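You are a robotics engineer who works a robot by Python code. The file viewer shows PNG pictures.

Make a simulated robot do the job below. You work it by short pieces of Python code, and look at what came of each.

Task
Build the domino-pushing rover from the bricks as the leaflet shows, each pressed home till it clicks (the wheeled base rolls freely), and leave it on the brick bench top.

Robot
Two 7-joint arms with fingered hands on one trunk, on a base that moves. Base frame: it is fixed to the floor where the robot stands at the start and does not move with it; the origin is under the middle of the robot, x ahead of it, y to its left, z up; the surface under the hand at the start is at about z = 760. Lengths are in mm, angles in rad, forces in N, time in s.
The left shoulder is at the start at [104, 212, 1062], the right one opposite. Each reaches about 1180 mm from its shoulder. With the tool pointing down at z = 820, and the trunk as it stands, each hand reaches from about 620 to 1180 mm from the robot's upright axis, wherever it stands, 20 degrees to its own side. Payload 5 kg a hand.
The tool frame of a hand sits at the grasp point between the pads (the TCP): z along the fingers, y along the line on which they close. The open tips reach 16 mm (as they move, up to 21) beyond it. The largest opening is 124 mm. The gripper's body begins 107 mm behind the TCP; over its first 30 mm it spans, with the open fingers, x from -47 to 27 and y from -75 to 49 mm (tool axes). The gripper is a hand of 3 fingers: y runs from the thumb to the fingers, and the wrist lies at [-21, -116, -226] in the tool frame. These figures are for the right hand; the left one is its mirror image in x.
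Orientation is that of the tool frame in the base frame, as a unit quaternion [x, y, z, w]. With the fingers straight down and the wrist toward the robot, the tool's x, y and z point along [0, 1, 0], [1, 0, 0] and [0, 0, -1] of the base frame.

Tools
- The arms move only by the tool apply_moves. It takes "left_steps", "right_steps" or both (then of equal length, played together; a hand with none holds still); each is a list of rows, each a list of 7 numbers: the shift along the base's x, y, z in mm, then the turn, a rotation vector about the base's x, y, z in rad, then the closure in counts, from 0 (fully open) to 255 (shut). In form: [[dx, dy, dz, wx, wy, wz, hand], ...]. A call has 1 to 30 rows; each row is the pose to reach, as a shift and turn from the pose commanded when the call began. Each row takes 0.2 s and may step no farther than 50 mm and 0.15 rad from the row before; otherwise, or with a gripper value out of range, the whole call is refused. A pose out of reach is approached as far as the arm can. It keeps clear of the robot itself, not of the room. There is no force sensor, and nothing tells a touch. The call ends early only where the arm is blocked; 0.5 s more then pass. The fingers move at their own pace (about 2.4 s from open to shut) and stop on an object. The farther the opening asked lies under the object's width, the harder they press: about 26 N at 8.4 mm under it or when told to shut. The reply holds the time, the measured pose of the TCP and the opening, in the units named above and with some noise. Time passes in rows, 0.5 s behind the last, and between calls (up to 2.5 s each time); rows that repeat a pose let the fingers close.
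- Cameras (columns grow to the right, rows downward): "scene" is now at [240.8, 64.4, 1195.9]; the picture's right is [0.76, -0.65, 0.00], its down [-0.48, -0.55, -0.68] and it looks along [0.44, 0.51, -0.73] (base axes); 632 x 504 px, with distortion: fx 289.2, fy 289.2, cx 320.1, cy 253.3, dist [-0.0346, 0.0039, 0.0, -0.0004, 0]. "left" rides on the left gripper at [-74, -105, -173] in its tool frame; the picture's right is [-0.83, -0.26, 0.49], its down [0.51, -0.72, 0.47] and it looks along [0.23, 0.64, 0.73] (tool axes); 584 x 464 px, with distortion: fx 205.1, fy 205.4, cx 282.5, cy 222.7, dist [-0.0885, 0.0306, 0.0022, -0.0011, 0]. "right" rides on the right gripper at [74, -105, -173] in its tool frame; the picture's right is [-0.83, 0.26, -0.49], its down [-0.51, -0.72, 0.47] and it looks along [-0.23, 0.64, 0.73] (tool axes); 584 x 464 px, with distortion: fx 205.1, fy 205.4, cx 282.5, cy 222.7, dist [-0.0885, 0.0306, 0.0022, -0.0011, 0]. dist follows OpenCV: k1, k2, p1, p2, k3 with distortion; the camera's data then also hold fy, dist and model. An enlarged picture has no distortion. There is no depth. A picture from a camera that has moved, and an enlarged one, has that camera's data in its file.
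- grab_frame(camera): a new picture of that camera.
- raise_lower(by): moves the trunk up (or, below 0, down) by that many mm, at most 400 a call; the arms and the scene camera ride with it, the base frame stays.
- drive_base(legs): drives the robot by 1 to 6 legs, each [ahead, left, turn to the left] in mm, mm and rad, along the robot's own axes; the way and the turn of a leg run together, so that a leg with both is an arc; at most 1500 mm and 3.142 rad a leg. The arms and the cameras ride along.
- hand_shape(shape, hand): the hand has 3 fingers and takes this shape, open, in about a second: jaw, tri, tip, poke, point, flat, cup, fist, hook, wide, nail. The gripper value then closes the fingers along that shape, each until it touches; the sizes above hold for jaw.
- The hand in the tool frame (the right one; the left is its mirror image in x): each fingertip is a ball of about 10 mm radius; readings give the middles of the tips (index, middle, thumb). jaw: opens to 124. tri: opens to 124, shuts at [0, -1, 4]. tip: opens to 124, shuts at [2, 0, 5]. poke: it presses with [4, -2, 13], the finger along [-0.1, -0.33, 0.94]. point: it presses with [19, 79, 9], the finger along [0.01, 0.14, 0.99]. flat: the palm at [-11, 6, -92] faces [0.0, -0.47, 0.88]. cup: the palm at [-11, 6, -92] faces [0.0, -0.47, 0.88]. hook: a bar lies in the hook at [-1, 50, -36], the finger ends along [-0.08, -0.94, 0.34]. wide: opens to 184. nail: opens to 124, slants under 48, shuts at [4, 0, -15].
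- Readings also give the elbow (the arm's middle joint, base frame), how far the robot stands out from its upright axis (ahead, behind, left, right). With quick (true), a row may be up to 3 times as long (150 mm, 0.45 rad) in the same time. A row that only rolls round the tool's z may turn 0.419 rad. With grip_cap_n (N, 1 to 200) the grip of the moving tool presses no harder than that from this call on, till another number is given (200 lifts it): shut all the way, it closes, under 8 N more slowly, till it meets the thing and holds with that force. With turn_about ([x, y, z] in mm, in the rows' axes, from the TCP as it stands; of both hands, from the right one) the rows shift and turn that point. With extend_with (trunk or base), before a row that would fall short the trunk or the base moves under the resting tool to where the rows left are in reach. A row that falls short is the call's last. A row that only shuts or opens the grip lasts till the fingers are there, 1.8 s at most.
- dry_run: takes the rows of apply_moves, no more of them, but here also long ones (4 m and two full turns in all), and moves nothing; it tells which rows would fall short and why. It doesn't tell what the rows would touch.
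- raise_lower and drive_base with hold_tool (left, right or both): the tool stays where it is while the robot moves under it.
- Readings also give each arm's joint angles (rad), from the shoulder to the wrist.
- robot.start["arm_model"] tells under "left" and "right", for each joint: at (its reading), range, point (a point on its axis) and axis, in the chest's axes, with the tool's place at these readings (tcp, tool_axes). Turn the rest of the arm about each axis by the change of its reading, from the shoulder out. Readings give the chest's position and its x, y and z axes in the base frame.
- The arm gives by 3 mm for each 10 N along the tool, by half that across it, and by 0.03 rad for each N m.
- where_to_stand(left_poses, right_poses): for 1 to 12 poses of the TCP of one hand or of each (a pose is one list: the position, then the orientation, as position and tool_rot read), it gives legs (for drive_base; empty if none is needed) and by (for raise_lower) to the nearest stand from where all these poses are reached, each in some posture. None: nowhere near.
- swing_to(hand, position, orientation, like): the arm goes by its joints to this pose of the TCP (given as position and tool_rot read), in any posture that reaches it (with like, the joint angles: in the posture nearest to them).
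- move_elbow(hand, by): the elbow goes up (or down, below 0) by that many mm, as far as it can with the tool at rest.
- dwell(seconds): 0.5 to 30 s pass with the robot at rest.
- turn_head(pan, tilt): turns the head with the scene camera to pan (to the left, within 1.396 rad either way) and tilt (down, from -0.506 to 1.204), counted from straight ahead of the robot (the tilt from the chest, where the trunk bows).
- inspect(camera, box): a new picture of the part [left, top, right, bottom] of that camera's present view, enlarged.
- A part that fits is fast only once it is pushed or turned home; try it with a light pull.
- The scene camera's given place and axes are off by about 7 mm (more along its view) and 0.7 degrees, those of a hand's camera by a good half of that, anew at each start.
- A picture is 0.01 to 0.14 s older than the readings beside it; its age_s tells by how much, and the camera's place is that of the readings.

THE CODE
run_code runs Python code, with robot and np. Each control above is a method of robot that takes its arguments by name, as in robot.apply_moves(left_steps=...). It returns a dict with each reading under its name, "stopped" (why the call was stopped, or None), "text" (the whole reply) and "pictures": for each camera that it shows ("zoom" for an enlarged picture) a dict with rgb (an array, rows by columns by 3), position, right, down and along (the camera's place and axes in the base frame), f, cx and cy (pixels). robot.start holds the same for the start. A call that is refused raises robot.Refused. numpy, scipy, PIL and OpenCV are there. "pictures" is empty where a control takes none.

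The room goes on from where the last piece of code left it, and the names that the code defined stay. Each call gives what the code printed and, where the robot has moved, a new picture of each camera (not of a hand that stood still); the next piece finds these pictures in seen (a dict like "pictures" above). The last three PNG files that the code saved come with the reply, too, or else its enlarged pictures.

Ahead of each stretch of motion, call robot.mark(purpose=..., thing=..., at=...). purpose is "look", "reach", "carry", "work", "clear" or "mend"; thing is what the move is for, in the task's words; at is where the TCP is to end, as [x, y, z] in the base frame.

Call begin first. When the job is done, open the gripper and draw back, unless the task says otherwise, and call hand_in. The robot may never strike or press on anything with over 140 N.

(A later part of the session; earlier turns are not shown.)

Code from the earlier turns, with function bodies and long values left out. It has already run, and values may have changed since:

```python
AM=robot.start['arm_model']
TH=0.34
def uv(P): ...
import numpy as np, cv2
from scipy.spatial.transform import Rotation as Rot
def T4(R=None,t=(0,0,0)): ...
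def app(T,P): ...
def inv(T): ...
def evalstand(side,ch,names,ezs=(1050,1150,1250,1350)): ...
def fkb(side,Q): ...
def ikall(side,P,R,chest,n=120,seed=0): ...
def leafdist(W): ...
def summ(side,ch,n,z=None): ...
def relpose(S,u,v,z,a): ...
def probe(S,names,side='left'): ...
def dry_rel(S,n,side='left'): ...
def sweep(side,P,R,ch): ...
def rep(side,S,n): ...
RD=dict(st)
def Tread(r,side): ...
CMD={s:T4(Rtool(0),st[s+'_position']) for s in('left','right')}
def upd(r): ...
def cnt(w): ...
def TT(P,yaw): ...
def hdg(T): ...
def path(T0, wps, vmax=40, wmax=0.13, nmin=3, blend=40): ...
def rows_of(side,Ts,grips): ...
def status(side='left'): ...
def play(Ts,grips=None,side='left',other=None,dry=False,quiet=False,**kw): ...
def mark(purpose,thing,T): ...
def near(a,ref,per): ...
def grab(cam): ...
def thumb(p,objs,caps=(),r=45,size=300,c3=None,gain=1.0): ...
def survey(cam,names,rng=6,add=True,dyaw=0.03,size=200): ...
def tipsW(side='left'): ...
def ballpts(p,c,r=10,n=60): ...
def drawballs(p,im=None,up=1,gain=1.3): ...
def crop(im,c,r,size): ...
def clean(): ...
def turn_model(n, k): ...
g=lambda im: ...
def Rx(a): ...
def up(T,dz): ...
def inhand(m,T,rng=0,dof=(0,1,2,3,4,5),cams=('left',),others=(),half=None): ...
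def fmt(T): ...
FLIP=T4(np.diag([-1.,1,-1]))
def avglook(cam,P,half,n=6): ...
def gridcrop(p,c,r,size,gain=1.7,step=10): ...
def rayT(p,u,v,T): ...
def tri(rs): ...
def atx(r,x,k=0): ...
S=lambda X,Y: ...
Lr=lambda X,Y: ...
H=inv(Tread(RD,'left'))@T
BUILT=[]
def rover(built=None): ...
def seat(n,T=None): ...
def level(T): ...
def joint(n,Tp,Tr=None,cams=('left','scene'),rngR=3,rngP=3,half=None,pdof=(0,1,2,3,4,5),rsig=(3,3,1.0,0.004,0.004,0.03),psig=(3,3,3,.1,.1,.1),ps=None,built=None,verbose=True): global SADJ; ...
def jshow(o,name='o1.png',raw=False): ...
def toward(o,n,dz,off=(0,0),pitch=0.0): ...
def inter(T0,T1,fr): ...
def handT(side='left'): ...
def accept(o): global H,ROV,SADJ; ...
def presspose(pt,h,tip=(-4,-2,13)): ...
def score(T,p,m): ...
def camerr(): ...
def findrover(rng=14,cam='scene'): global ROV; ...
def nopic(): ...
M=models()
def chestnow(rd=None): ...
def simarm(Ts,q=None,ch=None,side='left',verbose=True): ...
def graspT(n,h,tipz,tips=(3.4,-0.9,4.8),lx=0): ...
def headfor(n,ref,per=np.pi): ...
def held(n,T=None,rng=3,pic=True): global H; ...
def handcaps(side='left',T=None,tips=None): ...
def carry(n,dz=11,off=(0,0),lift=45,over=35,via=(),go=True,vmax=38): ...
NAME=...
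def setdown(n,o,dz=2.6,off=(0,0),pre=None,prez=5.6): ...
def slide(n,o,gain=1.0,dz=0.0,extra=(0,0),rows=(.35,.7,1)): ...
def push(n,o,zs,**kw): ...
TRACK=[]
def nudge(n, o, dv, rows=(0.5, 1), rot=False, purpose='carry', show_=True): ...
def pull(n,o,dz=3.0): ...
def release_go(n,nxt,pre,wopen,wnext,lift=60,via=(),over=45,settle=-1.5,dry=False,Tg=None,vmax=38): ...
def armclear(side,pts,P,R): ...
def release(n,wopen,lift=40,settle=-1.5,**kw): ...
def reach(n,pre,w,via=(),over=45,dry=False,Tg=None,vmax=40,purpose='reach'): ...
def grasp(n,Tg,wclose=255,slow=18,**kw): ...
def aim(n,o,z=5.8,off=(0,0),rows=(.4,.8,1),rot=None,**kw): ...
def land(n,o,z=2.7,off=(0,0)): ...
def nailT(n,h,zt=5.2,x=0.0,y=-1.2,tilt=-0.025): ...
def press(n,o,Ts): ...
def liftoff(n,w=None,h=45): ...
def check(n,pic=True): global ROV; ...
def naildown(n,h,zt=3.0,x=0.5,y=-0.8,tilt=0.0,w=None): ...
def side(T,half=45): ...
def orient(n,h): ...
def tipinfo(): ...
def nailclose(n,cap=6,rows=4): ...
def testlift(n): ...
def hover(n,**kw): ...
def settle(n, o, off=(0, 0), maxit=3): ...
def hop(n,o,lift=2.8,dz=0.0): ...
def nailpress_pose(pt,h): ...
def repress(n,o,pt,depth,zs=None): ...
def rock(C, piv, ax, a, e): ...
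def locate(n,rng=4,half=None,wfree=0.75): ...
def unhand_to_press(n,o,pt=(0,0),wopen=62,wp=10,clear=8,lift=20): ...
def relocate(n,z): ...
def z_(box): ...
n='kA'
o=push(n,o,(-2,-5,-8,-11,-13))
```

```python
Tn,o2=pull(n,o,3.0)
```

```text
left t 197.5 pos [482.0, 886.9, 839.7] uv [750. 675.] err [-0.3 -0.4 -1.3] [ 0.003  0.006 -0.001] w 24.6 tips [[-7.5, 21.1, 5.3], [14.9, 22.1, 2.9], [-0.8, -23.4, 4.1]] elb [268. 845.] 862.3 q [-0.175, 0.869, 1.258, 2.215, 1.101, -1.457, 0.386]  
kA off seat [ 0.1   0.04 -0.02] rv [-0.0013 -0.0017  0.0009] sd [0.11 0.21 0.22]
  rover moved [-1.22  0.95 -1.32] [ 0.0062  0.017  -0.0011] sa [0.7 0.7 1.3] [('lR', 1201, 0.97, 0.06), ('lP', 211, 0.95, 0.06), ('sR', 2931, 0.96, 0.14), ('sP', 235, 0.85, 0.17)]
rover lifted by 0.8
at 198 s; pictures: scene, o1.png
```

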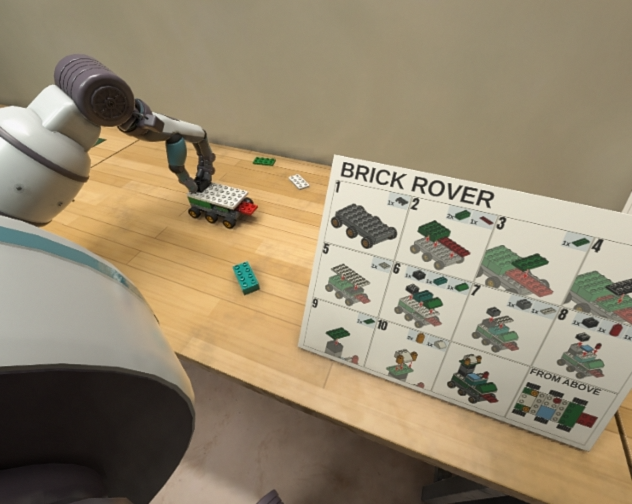

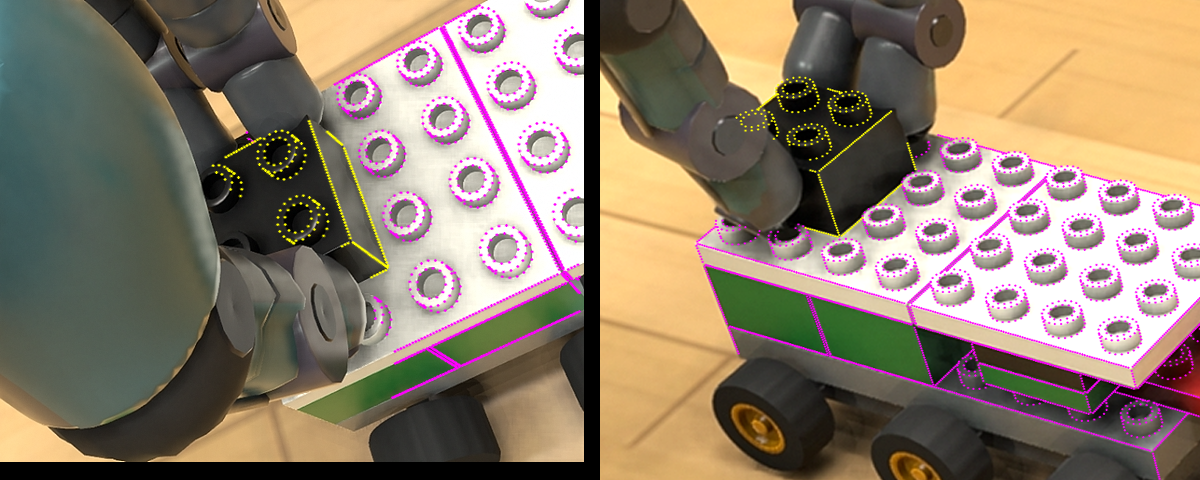

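```python
release(n,62,lift=45,settle=-2.5);o=check(n);BUILT.append(n)
print(np.round(AM['left']['range'],2).tolist())
n='teal';h=headfor(n,-131);print(np.degrees(h-TH))
Tg=graspT(n,h,15,tips=(3.0,-1.8,4.8));pre=up(Tg,38)
Ts=path(CMD['left'],[up(pre,75),pre],vmax=40,wmax=0.135,blend=45);print(len(Ts));S=simarm(Ts+[Tg])
for s,T_ in list(zip(S,Ts+[Tg]))[::3]:print(np.round(uv(T_[:3,3])),round(T_[2,3]),np.round(s[0],2),np.round(uv(s[1][3])),round(s[1][3][2]),round(s[2],1),round(s[3]))
play(Ts+[Tg],dry=True)
```

```text
rover moved [-1.  -0.1  0. ] -0.002 [(0.18, 0.97)]
kA off seat [ 0.11 -0.02  0.08] rv [-0.0044  0.001   0.0031] sd [0.09 0.12 0.17]
  rover moved [-0.01  0.02 -0.05] [0.0032 0.0017 0.0002] sa [-0.4 -0.4  0.3] [('lR', 1397, 0.97, 0.06), ('lP', 361, 0.93, 0.06), ('sR', 2998, 0.97, 0.16), ('sP', 378, 0.93, 0.15)]
[[-1.15, 2.97], [-0.4, 2.57], [-2.57, 2.57], [0.03, 2.51], [-2.86, 2.86], [-2.01, 2.01], [-3.0, 3.0]]
-131.05666725815922
21
sim: end elbow [366. 852.] 913 lowest elbow over bench 887 leaflet clear 103 err 0.0 q [-0.14  1.11  0.86  2.32  1.99 -1.66 -1.3 ]
[748. 672.] 884 [-0.16  0.91  1.34  2.21  1.18 -1.53  0.36] [285. 849.] 873 0.0 260
[720. 639.] 885 [-0.15  0.89  1.35  2.22  1.4  -1.51  0.04] [278. 847.] 865 0.0 273
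[689. 603.] 887 [-0.13  0.9   1.34  2.22  1.63 -1.55 -0.27] [285. 846.] 864 0.0 257
[659. 566.] 888 [-0.11  0.94  1.29  2.22  1.83 -1.62 -0.54] [305. 847.] 871 0.0 217
[628. 530.] 890 [-0.09  1.01  1.22  2.24  2.   -1.69 -0.78] [334. 850.] 887 0.0 175
[597. 493.] 892 [-0.07  1.11  1.13  2.28  2.13 -1.75 -0.99] [373. 851.] 913 0.0 133
[577. 468.] 856 [-0.08  1.16  1.    2.33  2.13 -1.74 -1.19] [390. 851.] 928 0.0 103
[577. 468.] 780 [-0.14  1.11  0.86  2.32  1.99 -1.66 -1.3 ] [366. 852.] 913 0.0 106
22 rows: every row is in reach
left fingertips at the last pose, as now bent (base frame): [[365.0, 599.0, 774.0], [386.0, 591.0, 774.0], [402.0, 672.0, 775.0]]
at 199 s; pictures: scene, left, o1.png
```

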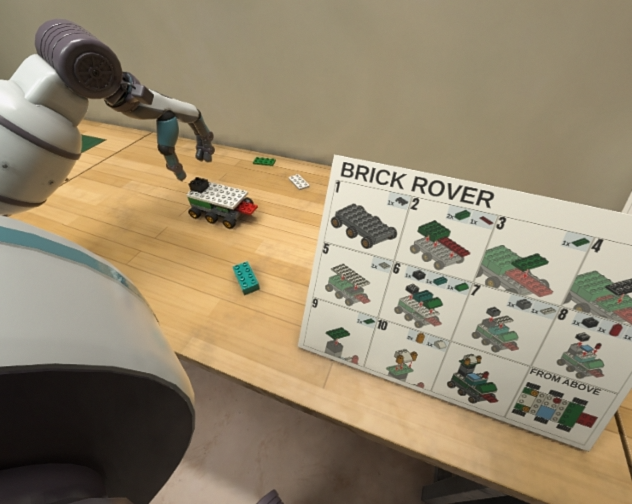

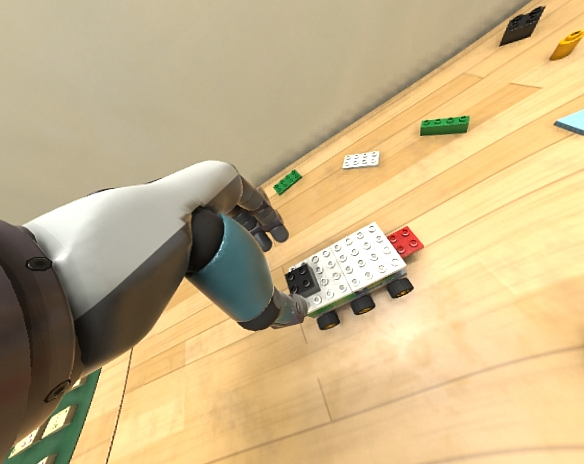

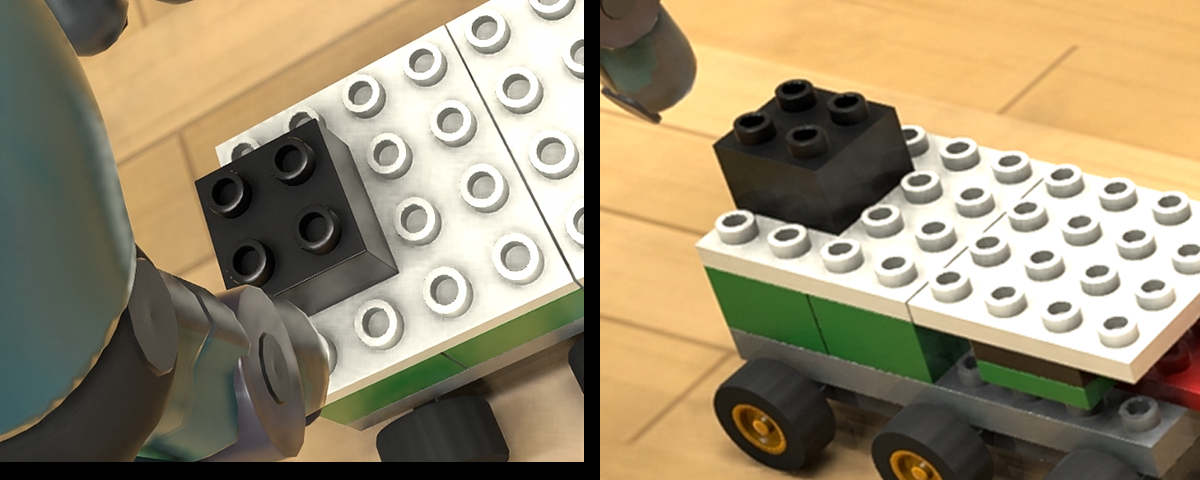

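```python
orient(n,h);mark('reach',NAME[n],Tg);play(Ts,cnt(79));locate(n)
```

```text
left t 203.8 pos [387.3, 632.4, 816.1] uv [576. 467.] err [ 0.  -1.4 -1.7] [ 0.002 -0.002  0.   ] w 75.8 tips [[-8.4, 47.9, 4.8], [15.6, 49.1, 5.4], [0.1, -50.3, 3.0]] elb [376. 851.] 923.6 q [-0.115, 1.133, 0.93, 2.332, 2.051, -1.693, -1.25]  
teal shift [ 2.  -1.5] -0.001 [(0.09, 0.8)] free z 0.9
at 204 s; pictures: scene, left, o1.png
```

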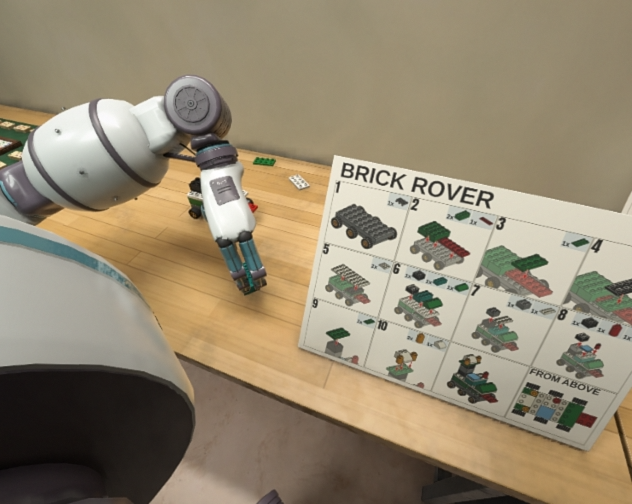

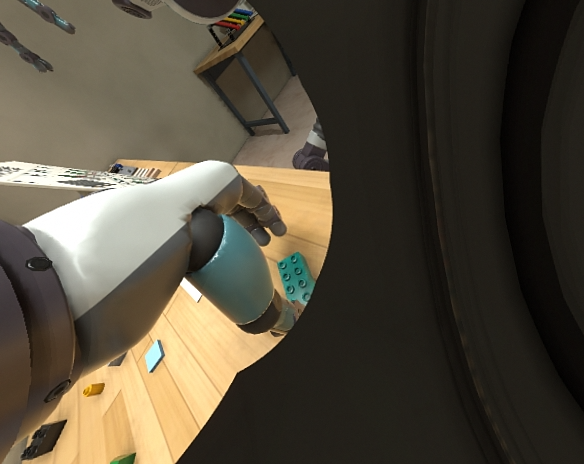

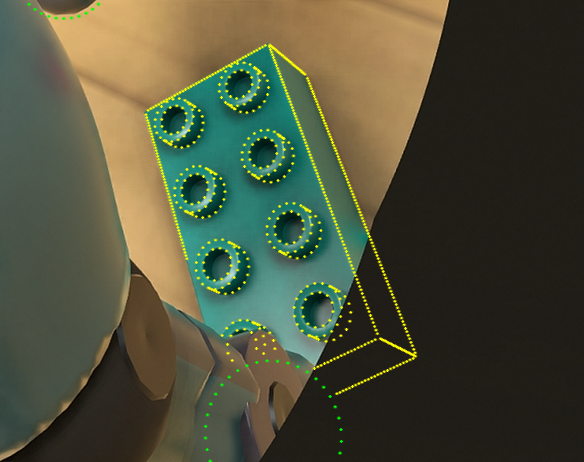

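```python
h=headfor(n,-131);Tg=graspT(n,h,14,tips=(2.8,-1.6,4.8));T=grasp(n,Tg);camerr();print(np.round(app(inv(H),np.array(RD['left_fingertips'])),1))
```

```text
left t 206.2 pos [389.1, 631.3, 778.2] uv [577. 465.] err [-0.5 -1.2 -0.6] [ 0.003 -0.005  0.001] w 56.8 tips [[-7.9, 38.2, 5.2], [15.9, 39.3, 5.3], [0.4, -39.2, 4.1]] elb [367. 852.] 913.1 q [-0.131, 1.115, 0.853, 2.318, 1.977, -1.649, -1.304]  
teal world [391.83 631.13 759.92] rv [-0.0097 -0.0059  2.7702] in hand [ 3.09 -0.96 18.11] rv [ 0.0011  0.0011 -0.0049] [(0.05, 0.91)]
cam-based err [-1.11 -1.14 -0.79]
[[ 11.2  39.1  13. ]
 [-12.6  40.3  12.8]
 [  2.5 -38.3  14. ]]
at 206 s; pictures: scene, left, o1.png
```

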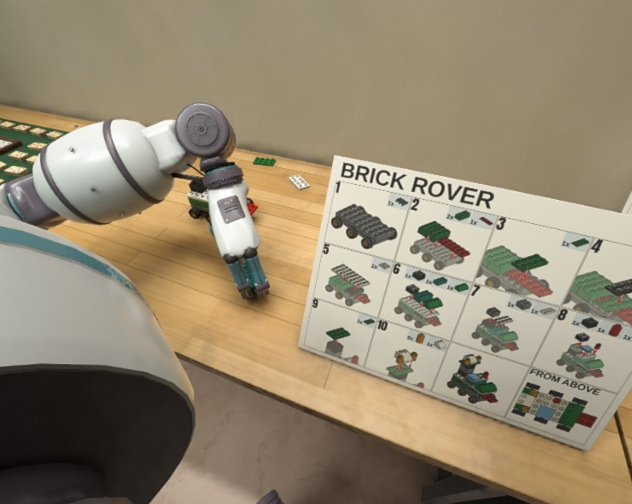

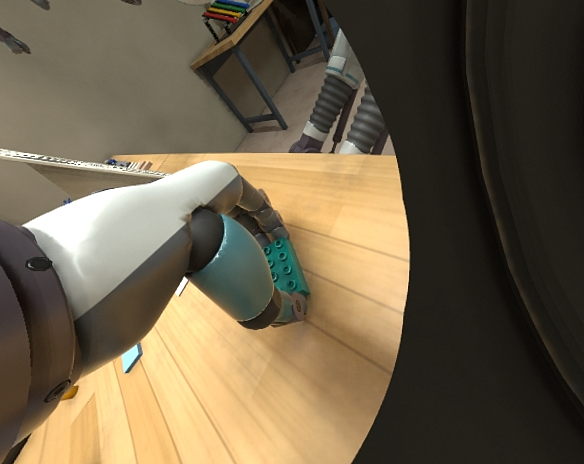

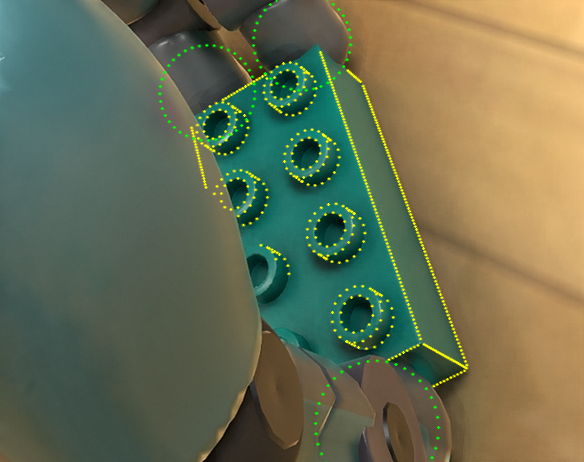

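```python
hov=seat(n)@T4(None,(0,0,8))@inv(H);C=CMD['left']
mid=inter(up(C,92),up(hov,26),[0.12])[0]
Ts=path(C,[mid,up(hov,26),hov],vmax=36,wmax=0.135,blend=40);Ts=Ts[:-1]+inter(Ts[-2],Ts[-1],[.7,1]);print(len(Ts));simarm(Ts)
for T_ in Ts[::2]:print(np.round(uv((T_@H)[:3,3])),round((T_@H)[2,3]),end='; ')
mark('carry',NAME[n],hov);play(Ts);o=joint(n,handT()@H,rngR=4);accept(o);jshow(o);print(fmt(H@FLIP))
```

```text
22
sim: end elbow [284. 852.] 879 lowest elbow over bench 887 leaflet clear 106 err 0.0 q [-0.2   0.92  1.22  2.29  1.07 -1.47  0.51]
[583. 467.] 769; [596. 480.] 826; [613. 497.] 852; [632. 516.] 852; [651. 535.] 852; [670. 554.] 852; [688. 573.] 852; [707. 592.] 852; [725. 610.] 852; [743. 629.] 851; [745. 631.] 828; Traceback (most recent call last):
  File "code133", line 5, in <module>
    mark('carry',NAME[n],hov);play(Ts);o=joint(n,handT()@H,rngR=4);accept(o);jshow(o);print(fmt(H@FLIP))
                              ~~~~^^^^
  File "code18", line 46, in play
    r=robot.apply_moves(**a,**kw);upd(r);CMD[side]=Ts[-1].copy();GRIP[side]=grips[-1]
Refused: row 5 steps farther than a row can; nothing moved
at 206 s; pictures: scene
```

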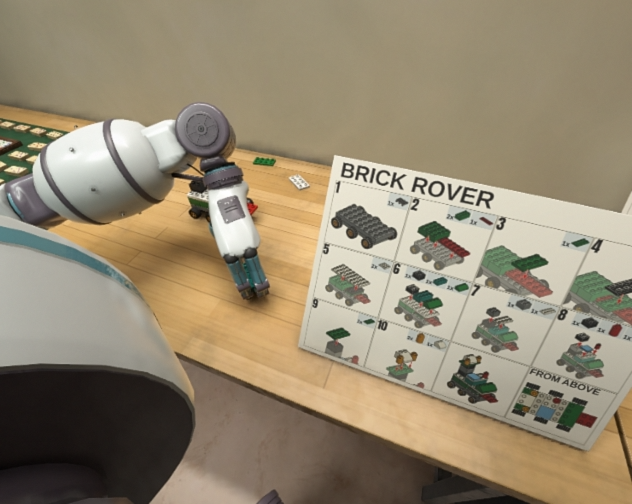

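```python
def path(T0,wps,vmax=40,wmax=0.13,nmin=3,blend=40):
    Ts=[T0]+list(wps);P=np.array([T[:3,3] for T in Ts]);Rs=Rot.from_matrix([T[:3,:3] for T in Ts])
    ang=np.array([(Rs[i+1]*Rs[i].inv()).magnitude() for i in range(len(Ts)-1)])
    L=np.maximum(np.maximum(np.linalg.norm(np.diff(P,axis=0),axis=1),ang*vmax/wmax),1e-3);s=np.r_[0,np.cumsum(L)];tot=s[-1]
    def warp(x):
        w=np.zeros(len(Ts));i=min(np.searchsorted(s,x,side='right')-1,len(L)-1);f=(x-s[i])/L[i];w[i]=1-f;w[i+1]=f;ref=i
        for k in range(1,len(Ts)-1):
            b=min(blend,L[k-1]/2,L[k]/2)
            if abs(x-s[k])<b:
                t=(x-s[k]+b)/(2*b);w[:]=0;w[k-1]=(1-t)**2*b/L[k-1];w[k+1]=t*t*b/L[k];w[k]=1-w[k-1]-w[k+1];ref=k
        return w,ref
    n=max(nmin,int(np.ceil(tot/vmax))+2)
    ramp=min(2.0,n/2.);tt=np.linspace(0,n,n*20+1);vel=np.minimum(1,np.minimum(tt,n-tt)/ramp);cum=np.cumsum(vel);cum=(cum-cum[0])/(cum[-1]-cum[0])
    out=[]
    for k in range(1,n+1):
        w,ref=warp(min(cum[k*20]*tot,tot));rv=(Rs*Rs[ref].inv()).as_rotvec()
        out.append(T4((Rot.from_rotvec(w@rv)*Rs[ref]).as_matrix(),w@P))
    out[-1]=Ts[-1].copy()
    return out
def steps(Ts):
    A=[CMD['left']]+list(Ts)
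    print('max step',round(max(np.linalg.norm(a[:3,3]-b[:3,3]) for a,b in zip(A,A[1:])),1),round(max(Rot.from_matrix(a[:3,:3]@b[:3,:3].T).magnitude() for a,b in zip(A,A[1:])),3),'rows',len(Ts))
Ts=path(C,[mid,up(hov,28),hov],vmax=36,wmax=0.135,blend=40);Ts=Ts[:-1]+inter(Ts[-2],Ts[-1],[.7,1]);steps(Ts);simarm(Ts)
mark('carry',NAME[n],hov);play(Ts);o=joint(n,handT()@H,rngR=4);accept(o);jshow(o);print(fmt(H@FLIP))
```

```text
max step 33.4 0.129 rows 22
sim: end elbow [284. 852.] 879 lowest elbow over bench 887 leaflet clear 106 err 0.0 q [-0.2   0.92  1.22  2.29  1.07 -1.47  0.51]
left t 211.0 pos [493.7, 840.7, 841.1] uv [746. 628.] err [-0.4  0.3 -2.6] [ 0.003  0.002 -0.003] w 54.9 tips [[-7.9, 38.2, 5.2], [15.9, 37.8, 5.2], [-0.1, -39.8, 2.4]] elb [281. 850.] 876.2 q [-0.19, 0.918, 1.213, 2.29, 1.07, -1.47, 0.506]  
teal off seat [-0.75 -2.06  5.88] rv [-0.0076  0.0093 -0.0043] sd [0.13 0.16 0.17]
  rover moved [-1.39  1.63  0.44] [0.0036 0.0032 0.0018] sa [0.2 0.2 1.4] [('lR', 1025, 0.97, 0.08), ('lP', 430, 0.97, 0.08), ('sR', 2358, 0.96, 0.16), ('sP', 521, 0.94, 0.13)]
[ 3.23 -1.17 18.01] rv [ 0.0027  0.0075 -0.005 ]
at 211 s; pictures: scene, left, o1.png
```

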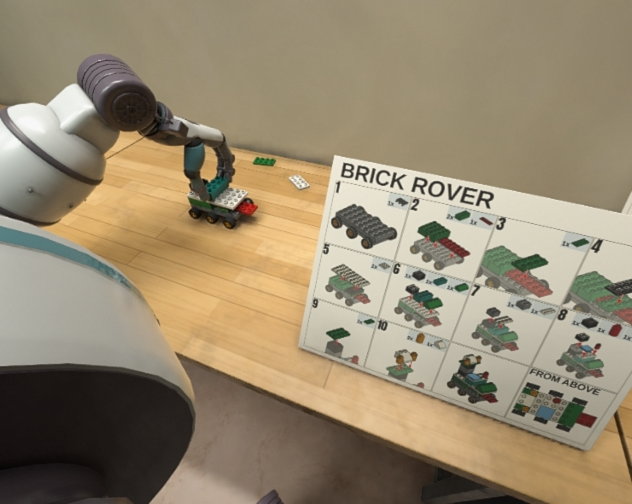

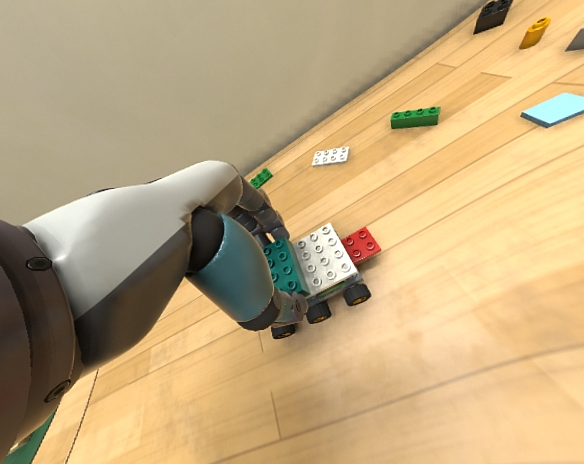

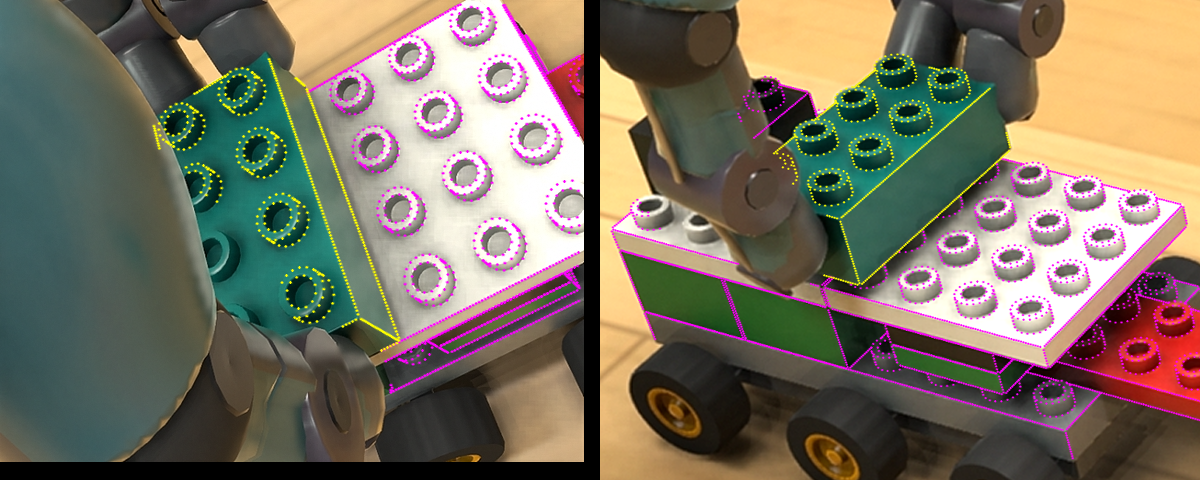

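```python
o=land(n,o)
```

```text
left t 212.0 pos [496.7, 837.9, 839.7] uv [748. 624.] err [ 0.4 -2.5 -0.9] [0.003 0.002 0.004] w 54.9 tips [[-7.9, 38.2, 5.2], [15.9, 37.8, 5.2], [-0.1, -39.8, 2.4]] elb [287. 854.] 880.0 q [-0.208, 0.932, 1.22, 2.292, 1.07, -1.461, 0.531]  
teal off seat [1.92 0.24 4.32] rv [-0.0072  0.0067  0.0045] sd [0.11 0.16 0.17]
  rover moved [ 1.63 -0.49  0.11] [ 0.0037  0.0026 -0.0009] sa [ 0.6 -0.5  0.9] [('lR', 922, 0.98, 0.08), ('lP', 429, 0.96, 0.07), ('sR', 2349, 0.96, 0.15), ('sP', 516, 0.93, 0.14)]
{'cmd': array([ 0.75,  2.06, -3.18]), 'act': array([ 2.66,  2.31, -1.56]), 'land': True}
at 212 s; pictures: scene, left, o1.png
```

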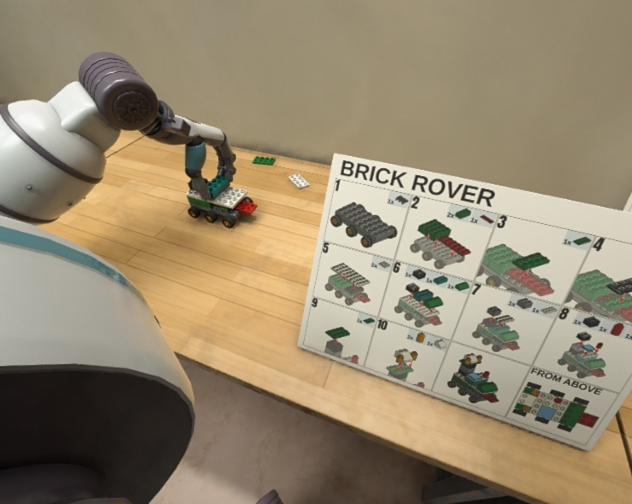

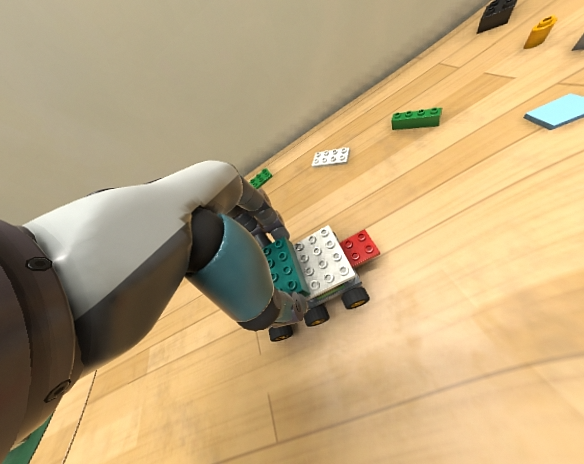

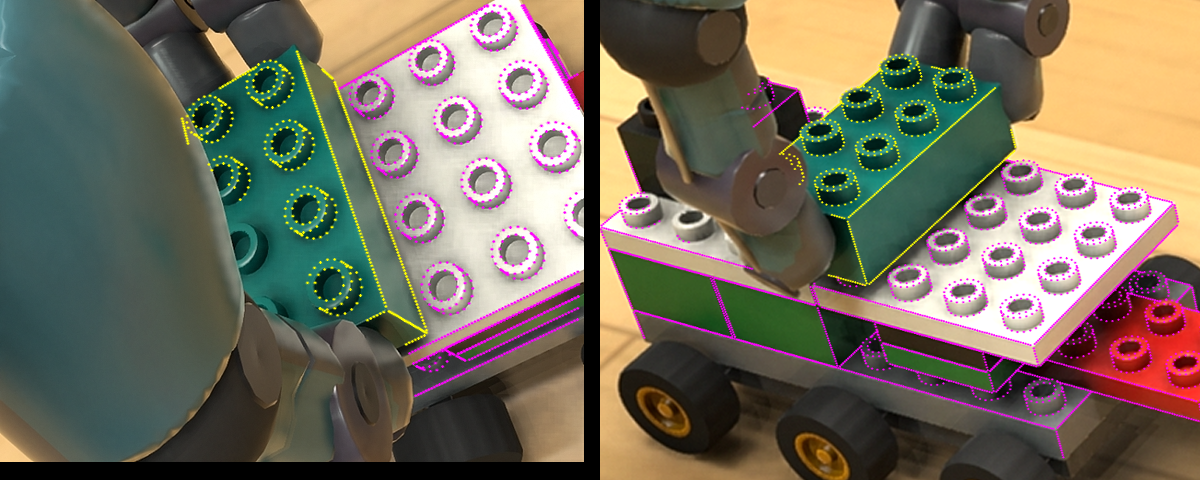

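```python
o=hop(n,o,lift=2.6,dz=-0.3)
```

```text
left t 213.0 pos [495.1, 841.2, 839.3] uv [747. 628.] err [-0.4 -0.9 -1. ] [ 0.004 -0.001  0.004] w 55.0 tips [[-7.9, 38.2, 5.2], [15.9, 37.8, 5.2], [-0.1, -39.8, 2.4]] elb [283. 853.] 877.2 q [-0.208, 0.927, 1.222, 2.29, 1.072, -1.459, 0.522]  
teal off seat [-0.68 -0.23  4.1 ] rv [-0.0033 -0.0043  0.0039] sd [0.11 0.16 0.17]
  rover moved [-0.43  0.64  0.53] [0.0036 0.0028 0.0002] sa [ 1.  -0.1  1.6] [('lR', 991, 0.97, 0.08), ('lP', 442, 0.97, 0.07), ('sR', 2340, 0.96, 0.16), ('sP', 522, 0.94, 0.14)]
{'cmd': array([-1.92, -0.24]), 'act': array([-2.6 , -0.47, -0.22]), 'hop': True}
at 213 s; pictures: scene, o1.png
```

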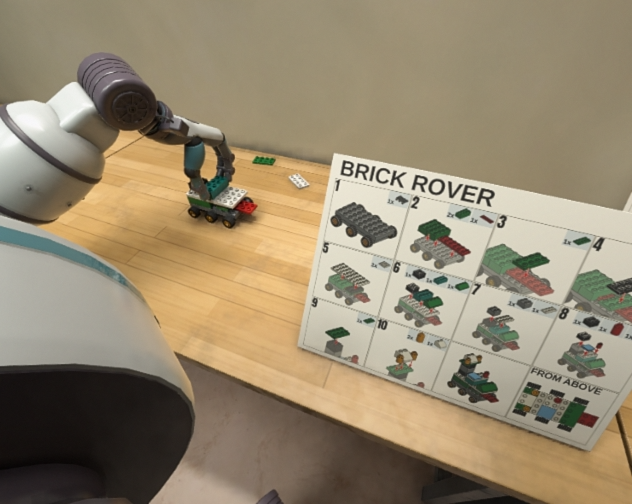

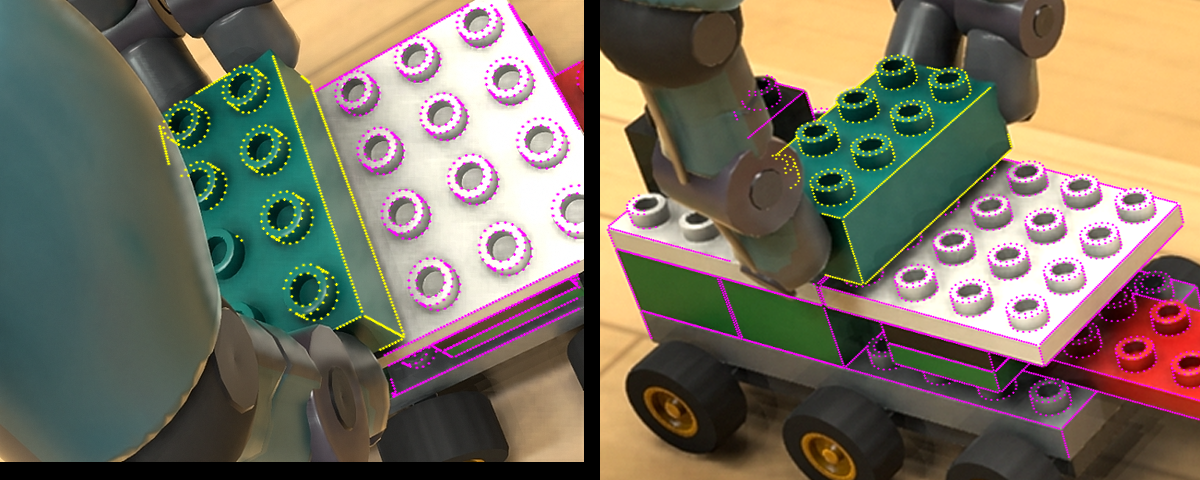

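```python
def ease(n,o,dv,lift=0.0):
    R=level(o['Tr'])[:3,:3];C=CMD['left'];lat=R@np.array([dv[0],dv[1],0]);E0=o['E'].copy();F=T4(None,lat)@C
    mark('work',NAME[n],up(F,dv[2]));play([up(F,lift),up(F,(lift+dv[2])/2),up(F,dv[2])])
    o=joint(n,handT()@H,rngR=2.5,rngP=2);accept(o);jshow(o);rec=dict(cmd=np.round(dv,2),act=np.round(o['E'][:3,3]-E0[:3,3],2),ease=True);TRACK.append(rec);print(rec);camerr();return o
o=ease(n,o,(0.6,0.2,-1.2),lift=0.8)
```

```text
left t 214.0 pos [496.0, 841.5, 838.8] uv [748. 628.] err [ 0.2 -0.1 -0.3] [ 0.001 -0.001  0.004] w 54.9 tips [[-7.9, 38.2, 5.2], [15.9, 37.8, 5.2], [-0.1, -39.8, 2.4]] elb [283. 853.] 877.2 q [-0.208, 0.929, 1.22, 2.288, 1.072, -1.459, 0.524]  
teal off seat [-0.74  0.16  4.09] rv [-0.0032 -0.0022  0.002 ] sd [0.11 0.16 0.17]
  rover moved [ 0.96 -1.03 -0.41] [ 0.0031  0.0018 -0.0012] sa [ 0.2 -0.2  0.9] [('lR', 949, 0.96, 0.08), ('lP', 455, 0.95, 0.07), ('sR', 2365, 0.96, 0.17), ('sP', 532, 0.94, 0.14)]
{'cmd': array([ 0.6,  0.2, -1.2]), 'act': array([-0.05,  0.39, -0.01]), 'ease': True}
cam-based err [-0.49 -0.91  1.13]
at 214 s; pictures: scene, o1.png
```

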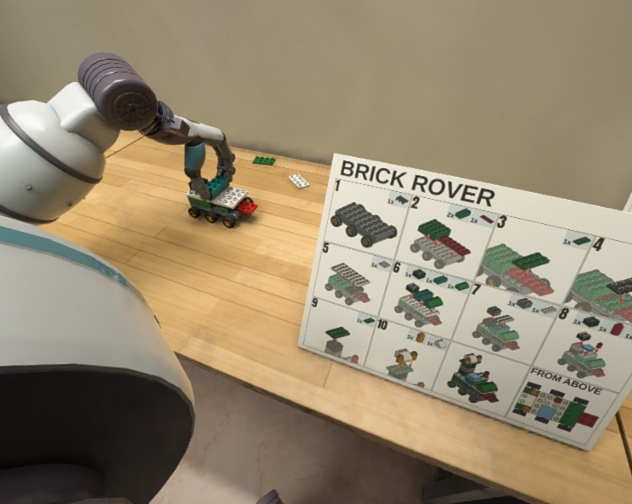

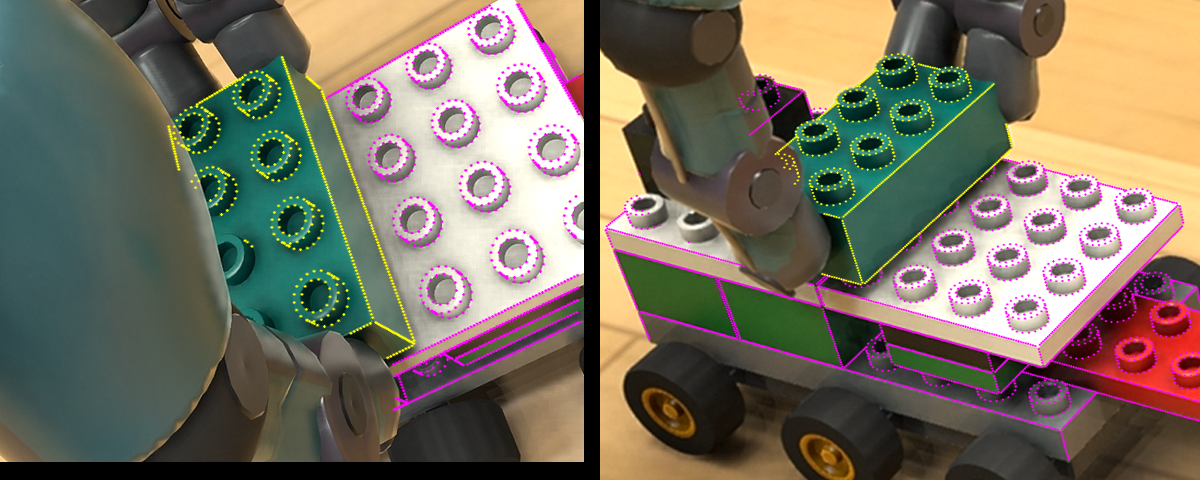

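```python
o=hop(n,o,lift=3.2,dz=0.0);camerr()
```

```text
left t 215.3 pos [496.1, 840.2, 839.2] uv [748. 627.] err [ 0.2 -0.7  0.1] [0.003 0.002 0.004] w 54.9 tips [[-7.9, 38.2, 5.2], [15.9, 37.8, 5.2], [-0.1, -39.8, 2.4]] elb [283. 853.] 877.2 q [-0.208, 0.927, 1.22, 2.292, 1.07, -1.459, 0.525]  
teal off seat [ 0.05 -0.09  3.56] rv [-0.0057  0.0104  0.001 ] sd [0.11 0.16 0.17]
  rover moved [-1.39  0.88 -0.29] [0.0031 0.0028 0.0018] sa [0.7 0.5 1.1] [('lR', 1025, 0.98, 0.08), ('lP', 437, 0.97, 0.07), ('sR', 2352, 0.96, 0.16), ('sP', 514, 0.93, 0.16)]
{'cmd': array([ 0.74, -0.16]), 'act': array([ 0.78, -0.25, -0.53]), 'hop': True}
cam-based err [-0.14  0.34  0.3 ]
at 215 s; pictures: scene, o1.png
```

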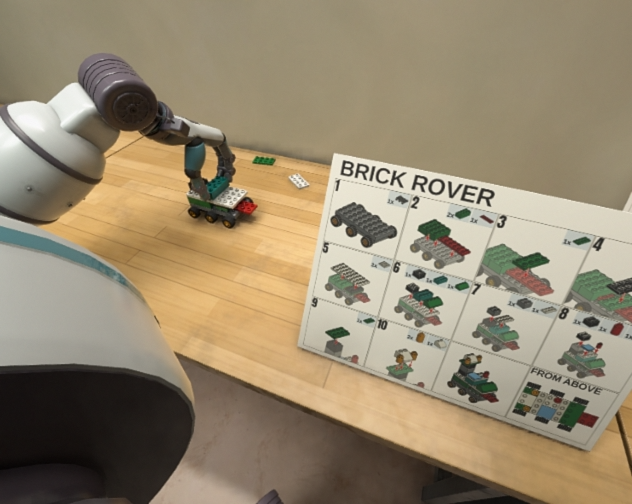

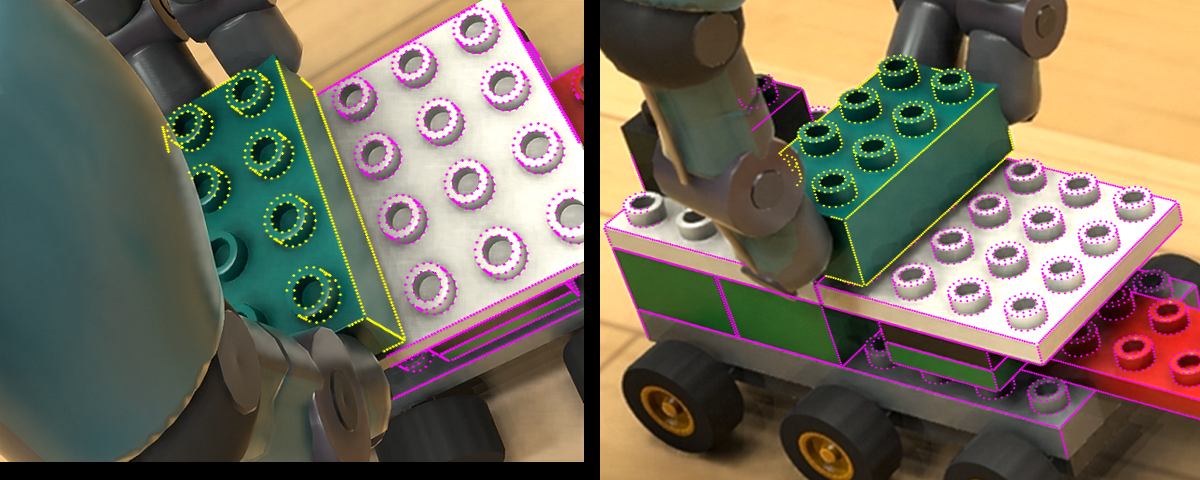

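```python
o=push(n,o,(-2,-5,-9,-13,-16,-17.5));tipinfo()
```

```text
left t 216.6 pos [497.7, 839.3, 833.8] uv [749. 625.] err [ 1.8 -1.6 12.2] [ 0.008 -0.006  0.004] w 55.6 tips [[-7.9, 38.2, 5.2], [15.7, 37.8, 3.8], [-0.1, -39.8, 2.4]] elb [283. 854.] 879.3 q [-0.208, 0.92, 1.204, 2.292, 1.054, -1.443, 0.524]  
teal off seat [-0.04 -0.14  0.13] rv [-0.0047  0.0142  0.0011] sd [0.12 0.16 0.18]
  rover moved [ 1.35 -1.17 -0.21] [ 0.0033  0.0024 -0.0006] sa [0.1 0.  0.5] [('lR', 913, 0.97, 0.08), ('lP', 398, 0.97, 0.07), ('sR', 2283, 0.96, 0.16), ('sP', 499, 0.97, 0.15)]
cam-based err [-1.02 -1.39 12.73]
in hand [ 3.45 -1.26 16.37] rv [ 0.0075  0.0135 -0.0029]
index, thumb on part [[11.3, 39.3, 11.6], [3.2, -38.7, 13.7]]
at 217 s; pictures: scene, left, o1.png
```

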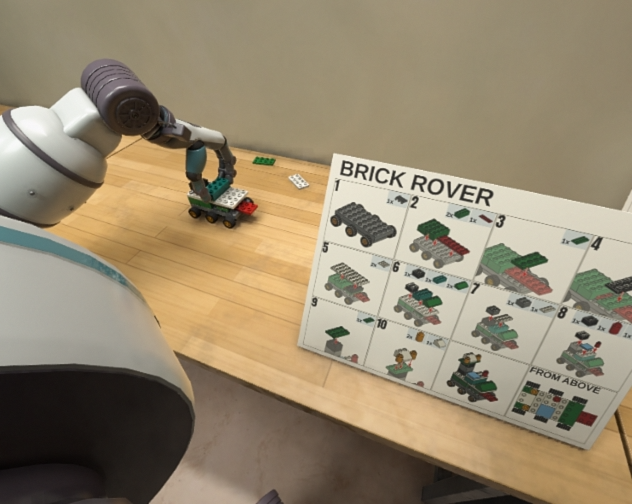

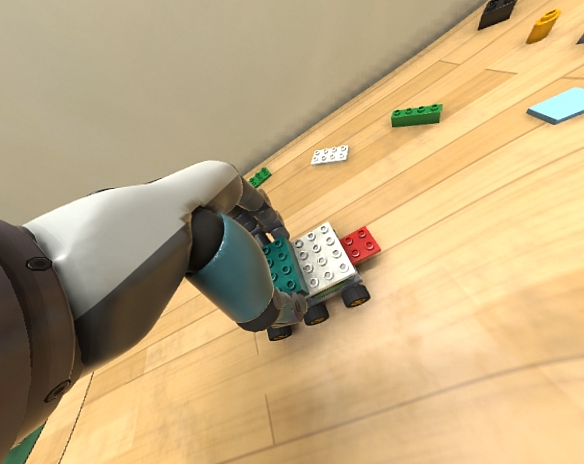

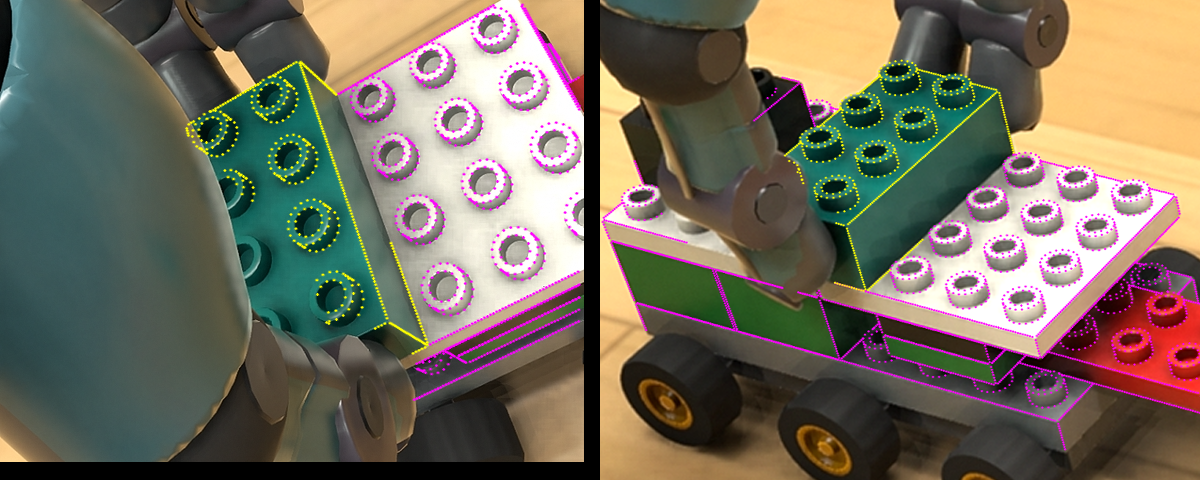

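```python
Tn,o2=pull(n,o,3.5);jshow(o2,raw=True)
```

```text
left t 217.8 pos [495.5, 840.9, 835.6] uv [748. 628.] err [-0.4  0.  -1.9] [0.001 0.001 0.007] w 55.0 tips [[-7.8, 37.2, 4.9], [15.7, 37.8, 3.8], [-0.1, -39.8, 2.4]] elb [282. 851.] 878.8 q [-0.204, 0.923, 1.213, 2.29, 1.065, -1.457, 0.522]  
teal off seat [-0.09 -0.08  0.09] rv [-0.0061  0.0109  0.0005] sd [0.12 0.16 0.17]
  rover moved [-2.44  0.6  -1.55] [ 0.0027  0.0062 -0.0004] sa [0.2 0.5 1.3] [('lR', 985, 0.96, 0.08), ('lP', 376, 0.96, 0.07), ('sR', 2268, 0.96, 0.15), ('sP', 465, 0.94, 0.15)]
rover lifted by 0.9
at 218 s; pictures: scene, o1.png
```

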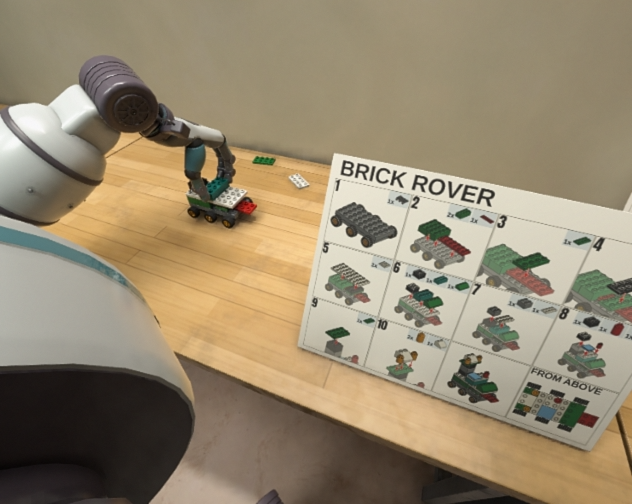

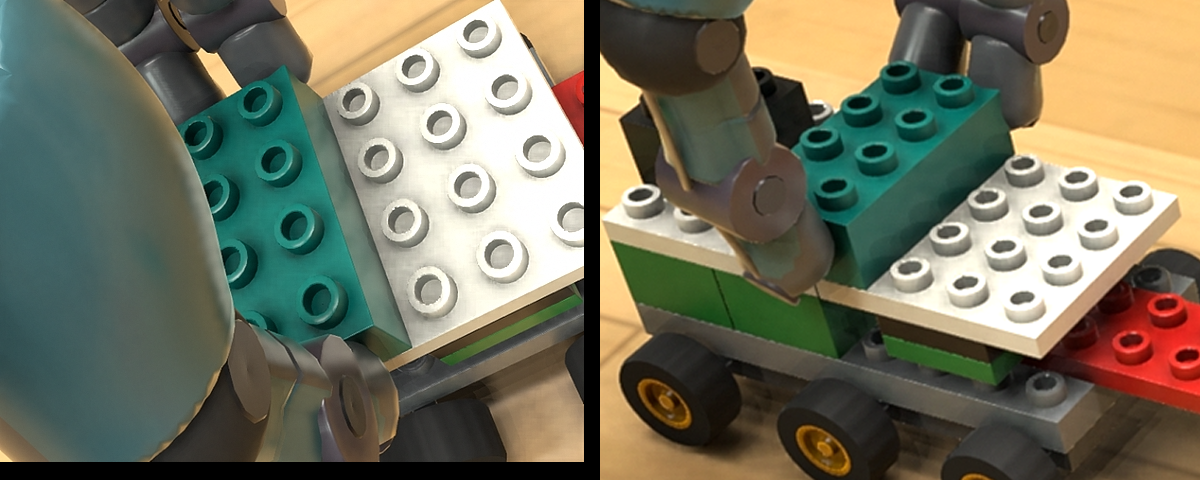

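```python
release(n,79,lift=45,settle=-2.5);o=check(n);BUILT.append(n)
n='gs';h=headfor(n,43,2*np.pi);print(np.degrees(h-TH),M[n]['polys'])
Tg=graspT(n,h,12,tips=(1.8,-1.4,4.8));pre=up(Tg,38)
Ts=path(CMD['left'],[up(pre,55),pre],vmax=40,wmax=0.135,blend=45);steps(Ts);S=simarm(Ts+[Tg])
for s,T_ in list(zip(S,Ts+[Tg]))[::2]:print(np.round(uv(T_[:3,3])),round(T_[2,3]),np.round(s[0],2),np.round(uv(s[1][3])),round(s[1][3][2]),round(s[2],1),round(s[3]))
play(Ts+[Tg],dry=True)
```

```text
rover moved [-1.3 -0.2  0. ] -0.0017 [(0.18, 0.97)]
teal off seat [-0.04 -0.04  0.04] rv [-0.0019  0.0109  0.001 ] sd [0.11 0.11 0.14]
  rover moved [ 0.01 -0.04  0.11] [0.0015 0.0028 0.0002] sa [-0.6  0.   1.8] [('lR', 1130, 0.98, 0.08), ('lP', 578, 0.97, 0.09), ('sR', 2539, 0.97, 0.16), ('sP', 607, 0.96, 0.13)]
43.13171867770557 [(array([[ 0.        , -1.        ,  0.        ],
       [ 0.        ,  1.        ,  0.        ],
       [ 0.        ,  0.        , -1.        ],
       [ 1.        ,  0.        , -0.        ],
       [ 0.63431661,  0.        ,  0.77307337],
       [ 0.        ,  0.        ,  1.        ],
       [-1.        ,  0.        , -0.        ]]), array([31.6       , 31.6       ,  0.        , 15.6       , 14.84300871,
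       19.2       , 15.6       ]))]
max step 39.5 0.103 rows 11
sim: end elbow [635. 694.] 1133 lowest elbow over bench 912 leaflet clear 82 err 0.0 q [-0.44  1.96  0.87  2.01  1.05 -1.58  2.1 ]
[753. 618.] 880 [-0.18  0.99  1.27  2.29  1.11 -1.54  0.57] [312. 855.] 894 0.0 197
[788. 558.] 877 [-0.17  1.17  1.13  2.3   0.99 -1.59  0.95] [383. 856.] 942 0.0 132
[828. 490.] 875 [-0.18  1.44  0.99  2.26  0.96 -1.65  1.38] [476. 833.] 1022 0.0 109
[867. 422.] 872 [-0.24  1.73  0.93  2.14  1.04 -1.67  1.76] [565. 773.] 1108 0.0 104
[898. 368.] 852 [-0.33  1.94  0.92  2.02  1.12 -1.67  2.01] [623. 705.] 1150 0.0 98
[898. 367.] 815 [-0.39  1.95  0.9   2.02  1.09 -1.62  2.06] [629. 700.] 1142 0.0 87
12 rows: every row is in reach
left fingertips at the last pose, as now bent (base frame): [[754.0, 686.0, 771.0], [733.0, 697.0, 771.0], [701.0, 600.0, 773.0]]
at 219 s; pictures: scene, left, o1.png
```

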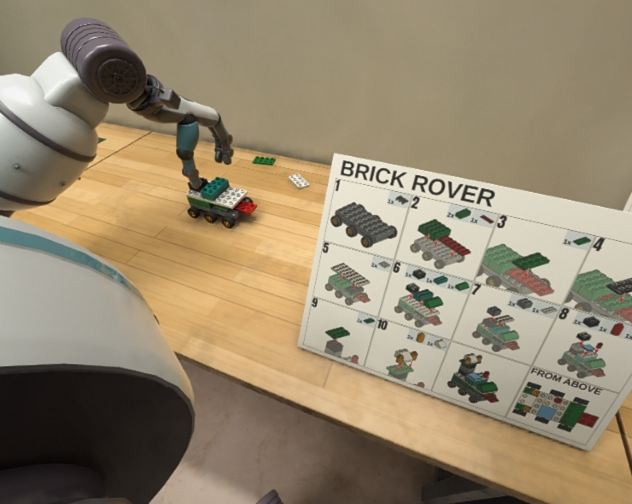

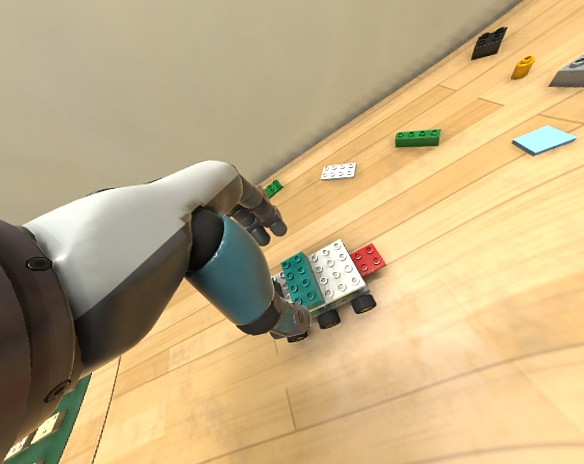

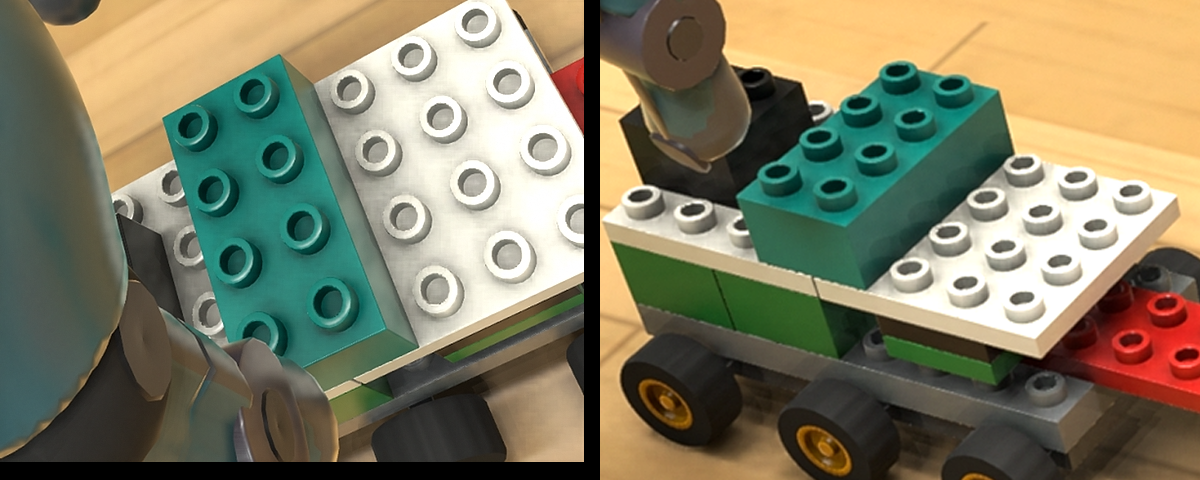

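```python
mark('reach',NAME[n],Tg);play(Ts,cnt(79));locate(n)
```

```text
left t 222.0 pos [724.0, 645.1, 815.0] uv [898. 367.] err [-0.5 -1.   0.2] [-0.007  0.006  0.004] w 77.7 tips [[-7.8, 48.9, 4.9], [15.5, 49.8, 5.3], [0.4, -51.4, 2.7]] elb [632. 699.] 1145.0 q [-0.387, 1.958, 0.887, 2.014, 1.098, -1.618, 2.066]  
gs shift [-2.  -0.5] -0.001 [(0.09, 0.92)] free z 1.0
at 222 s; pictures: scene, left, o1.png
```

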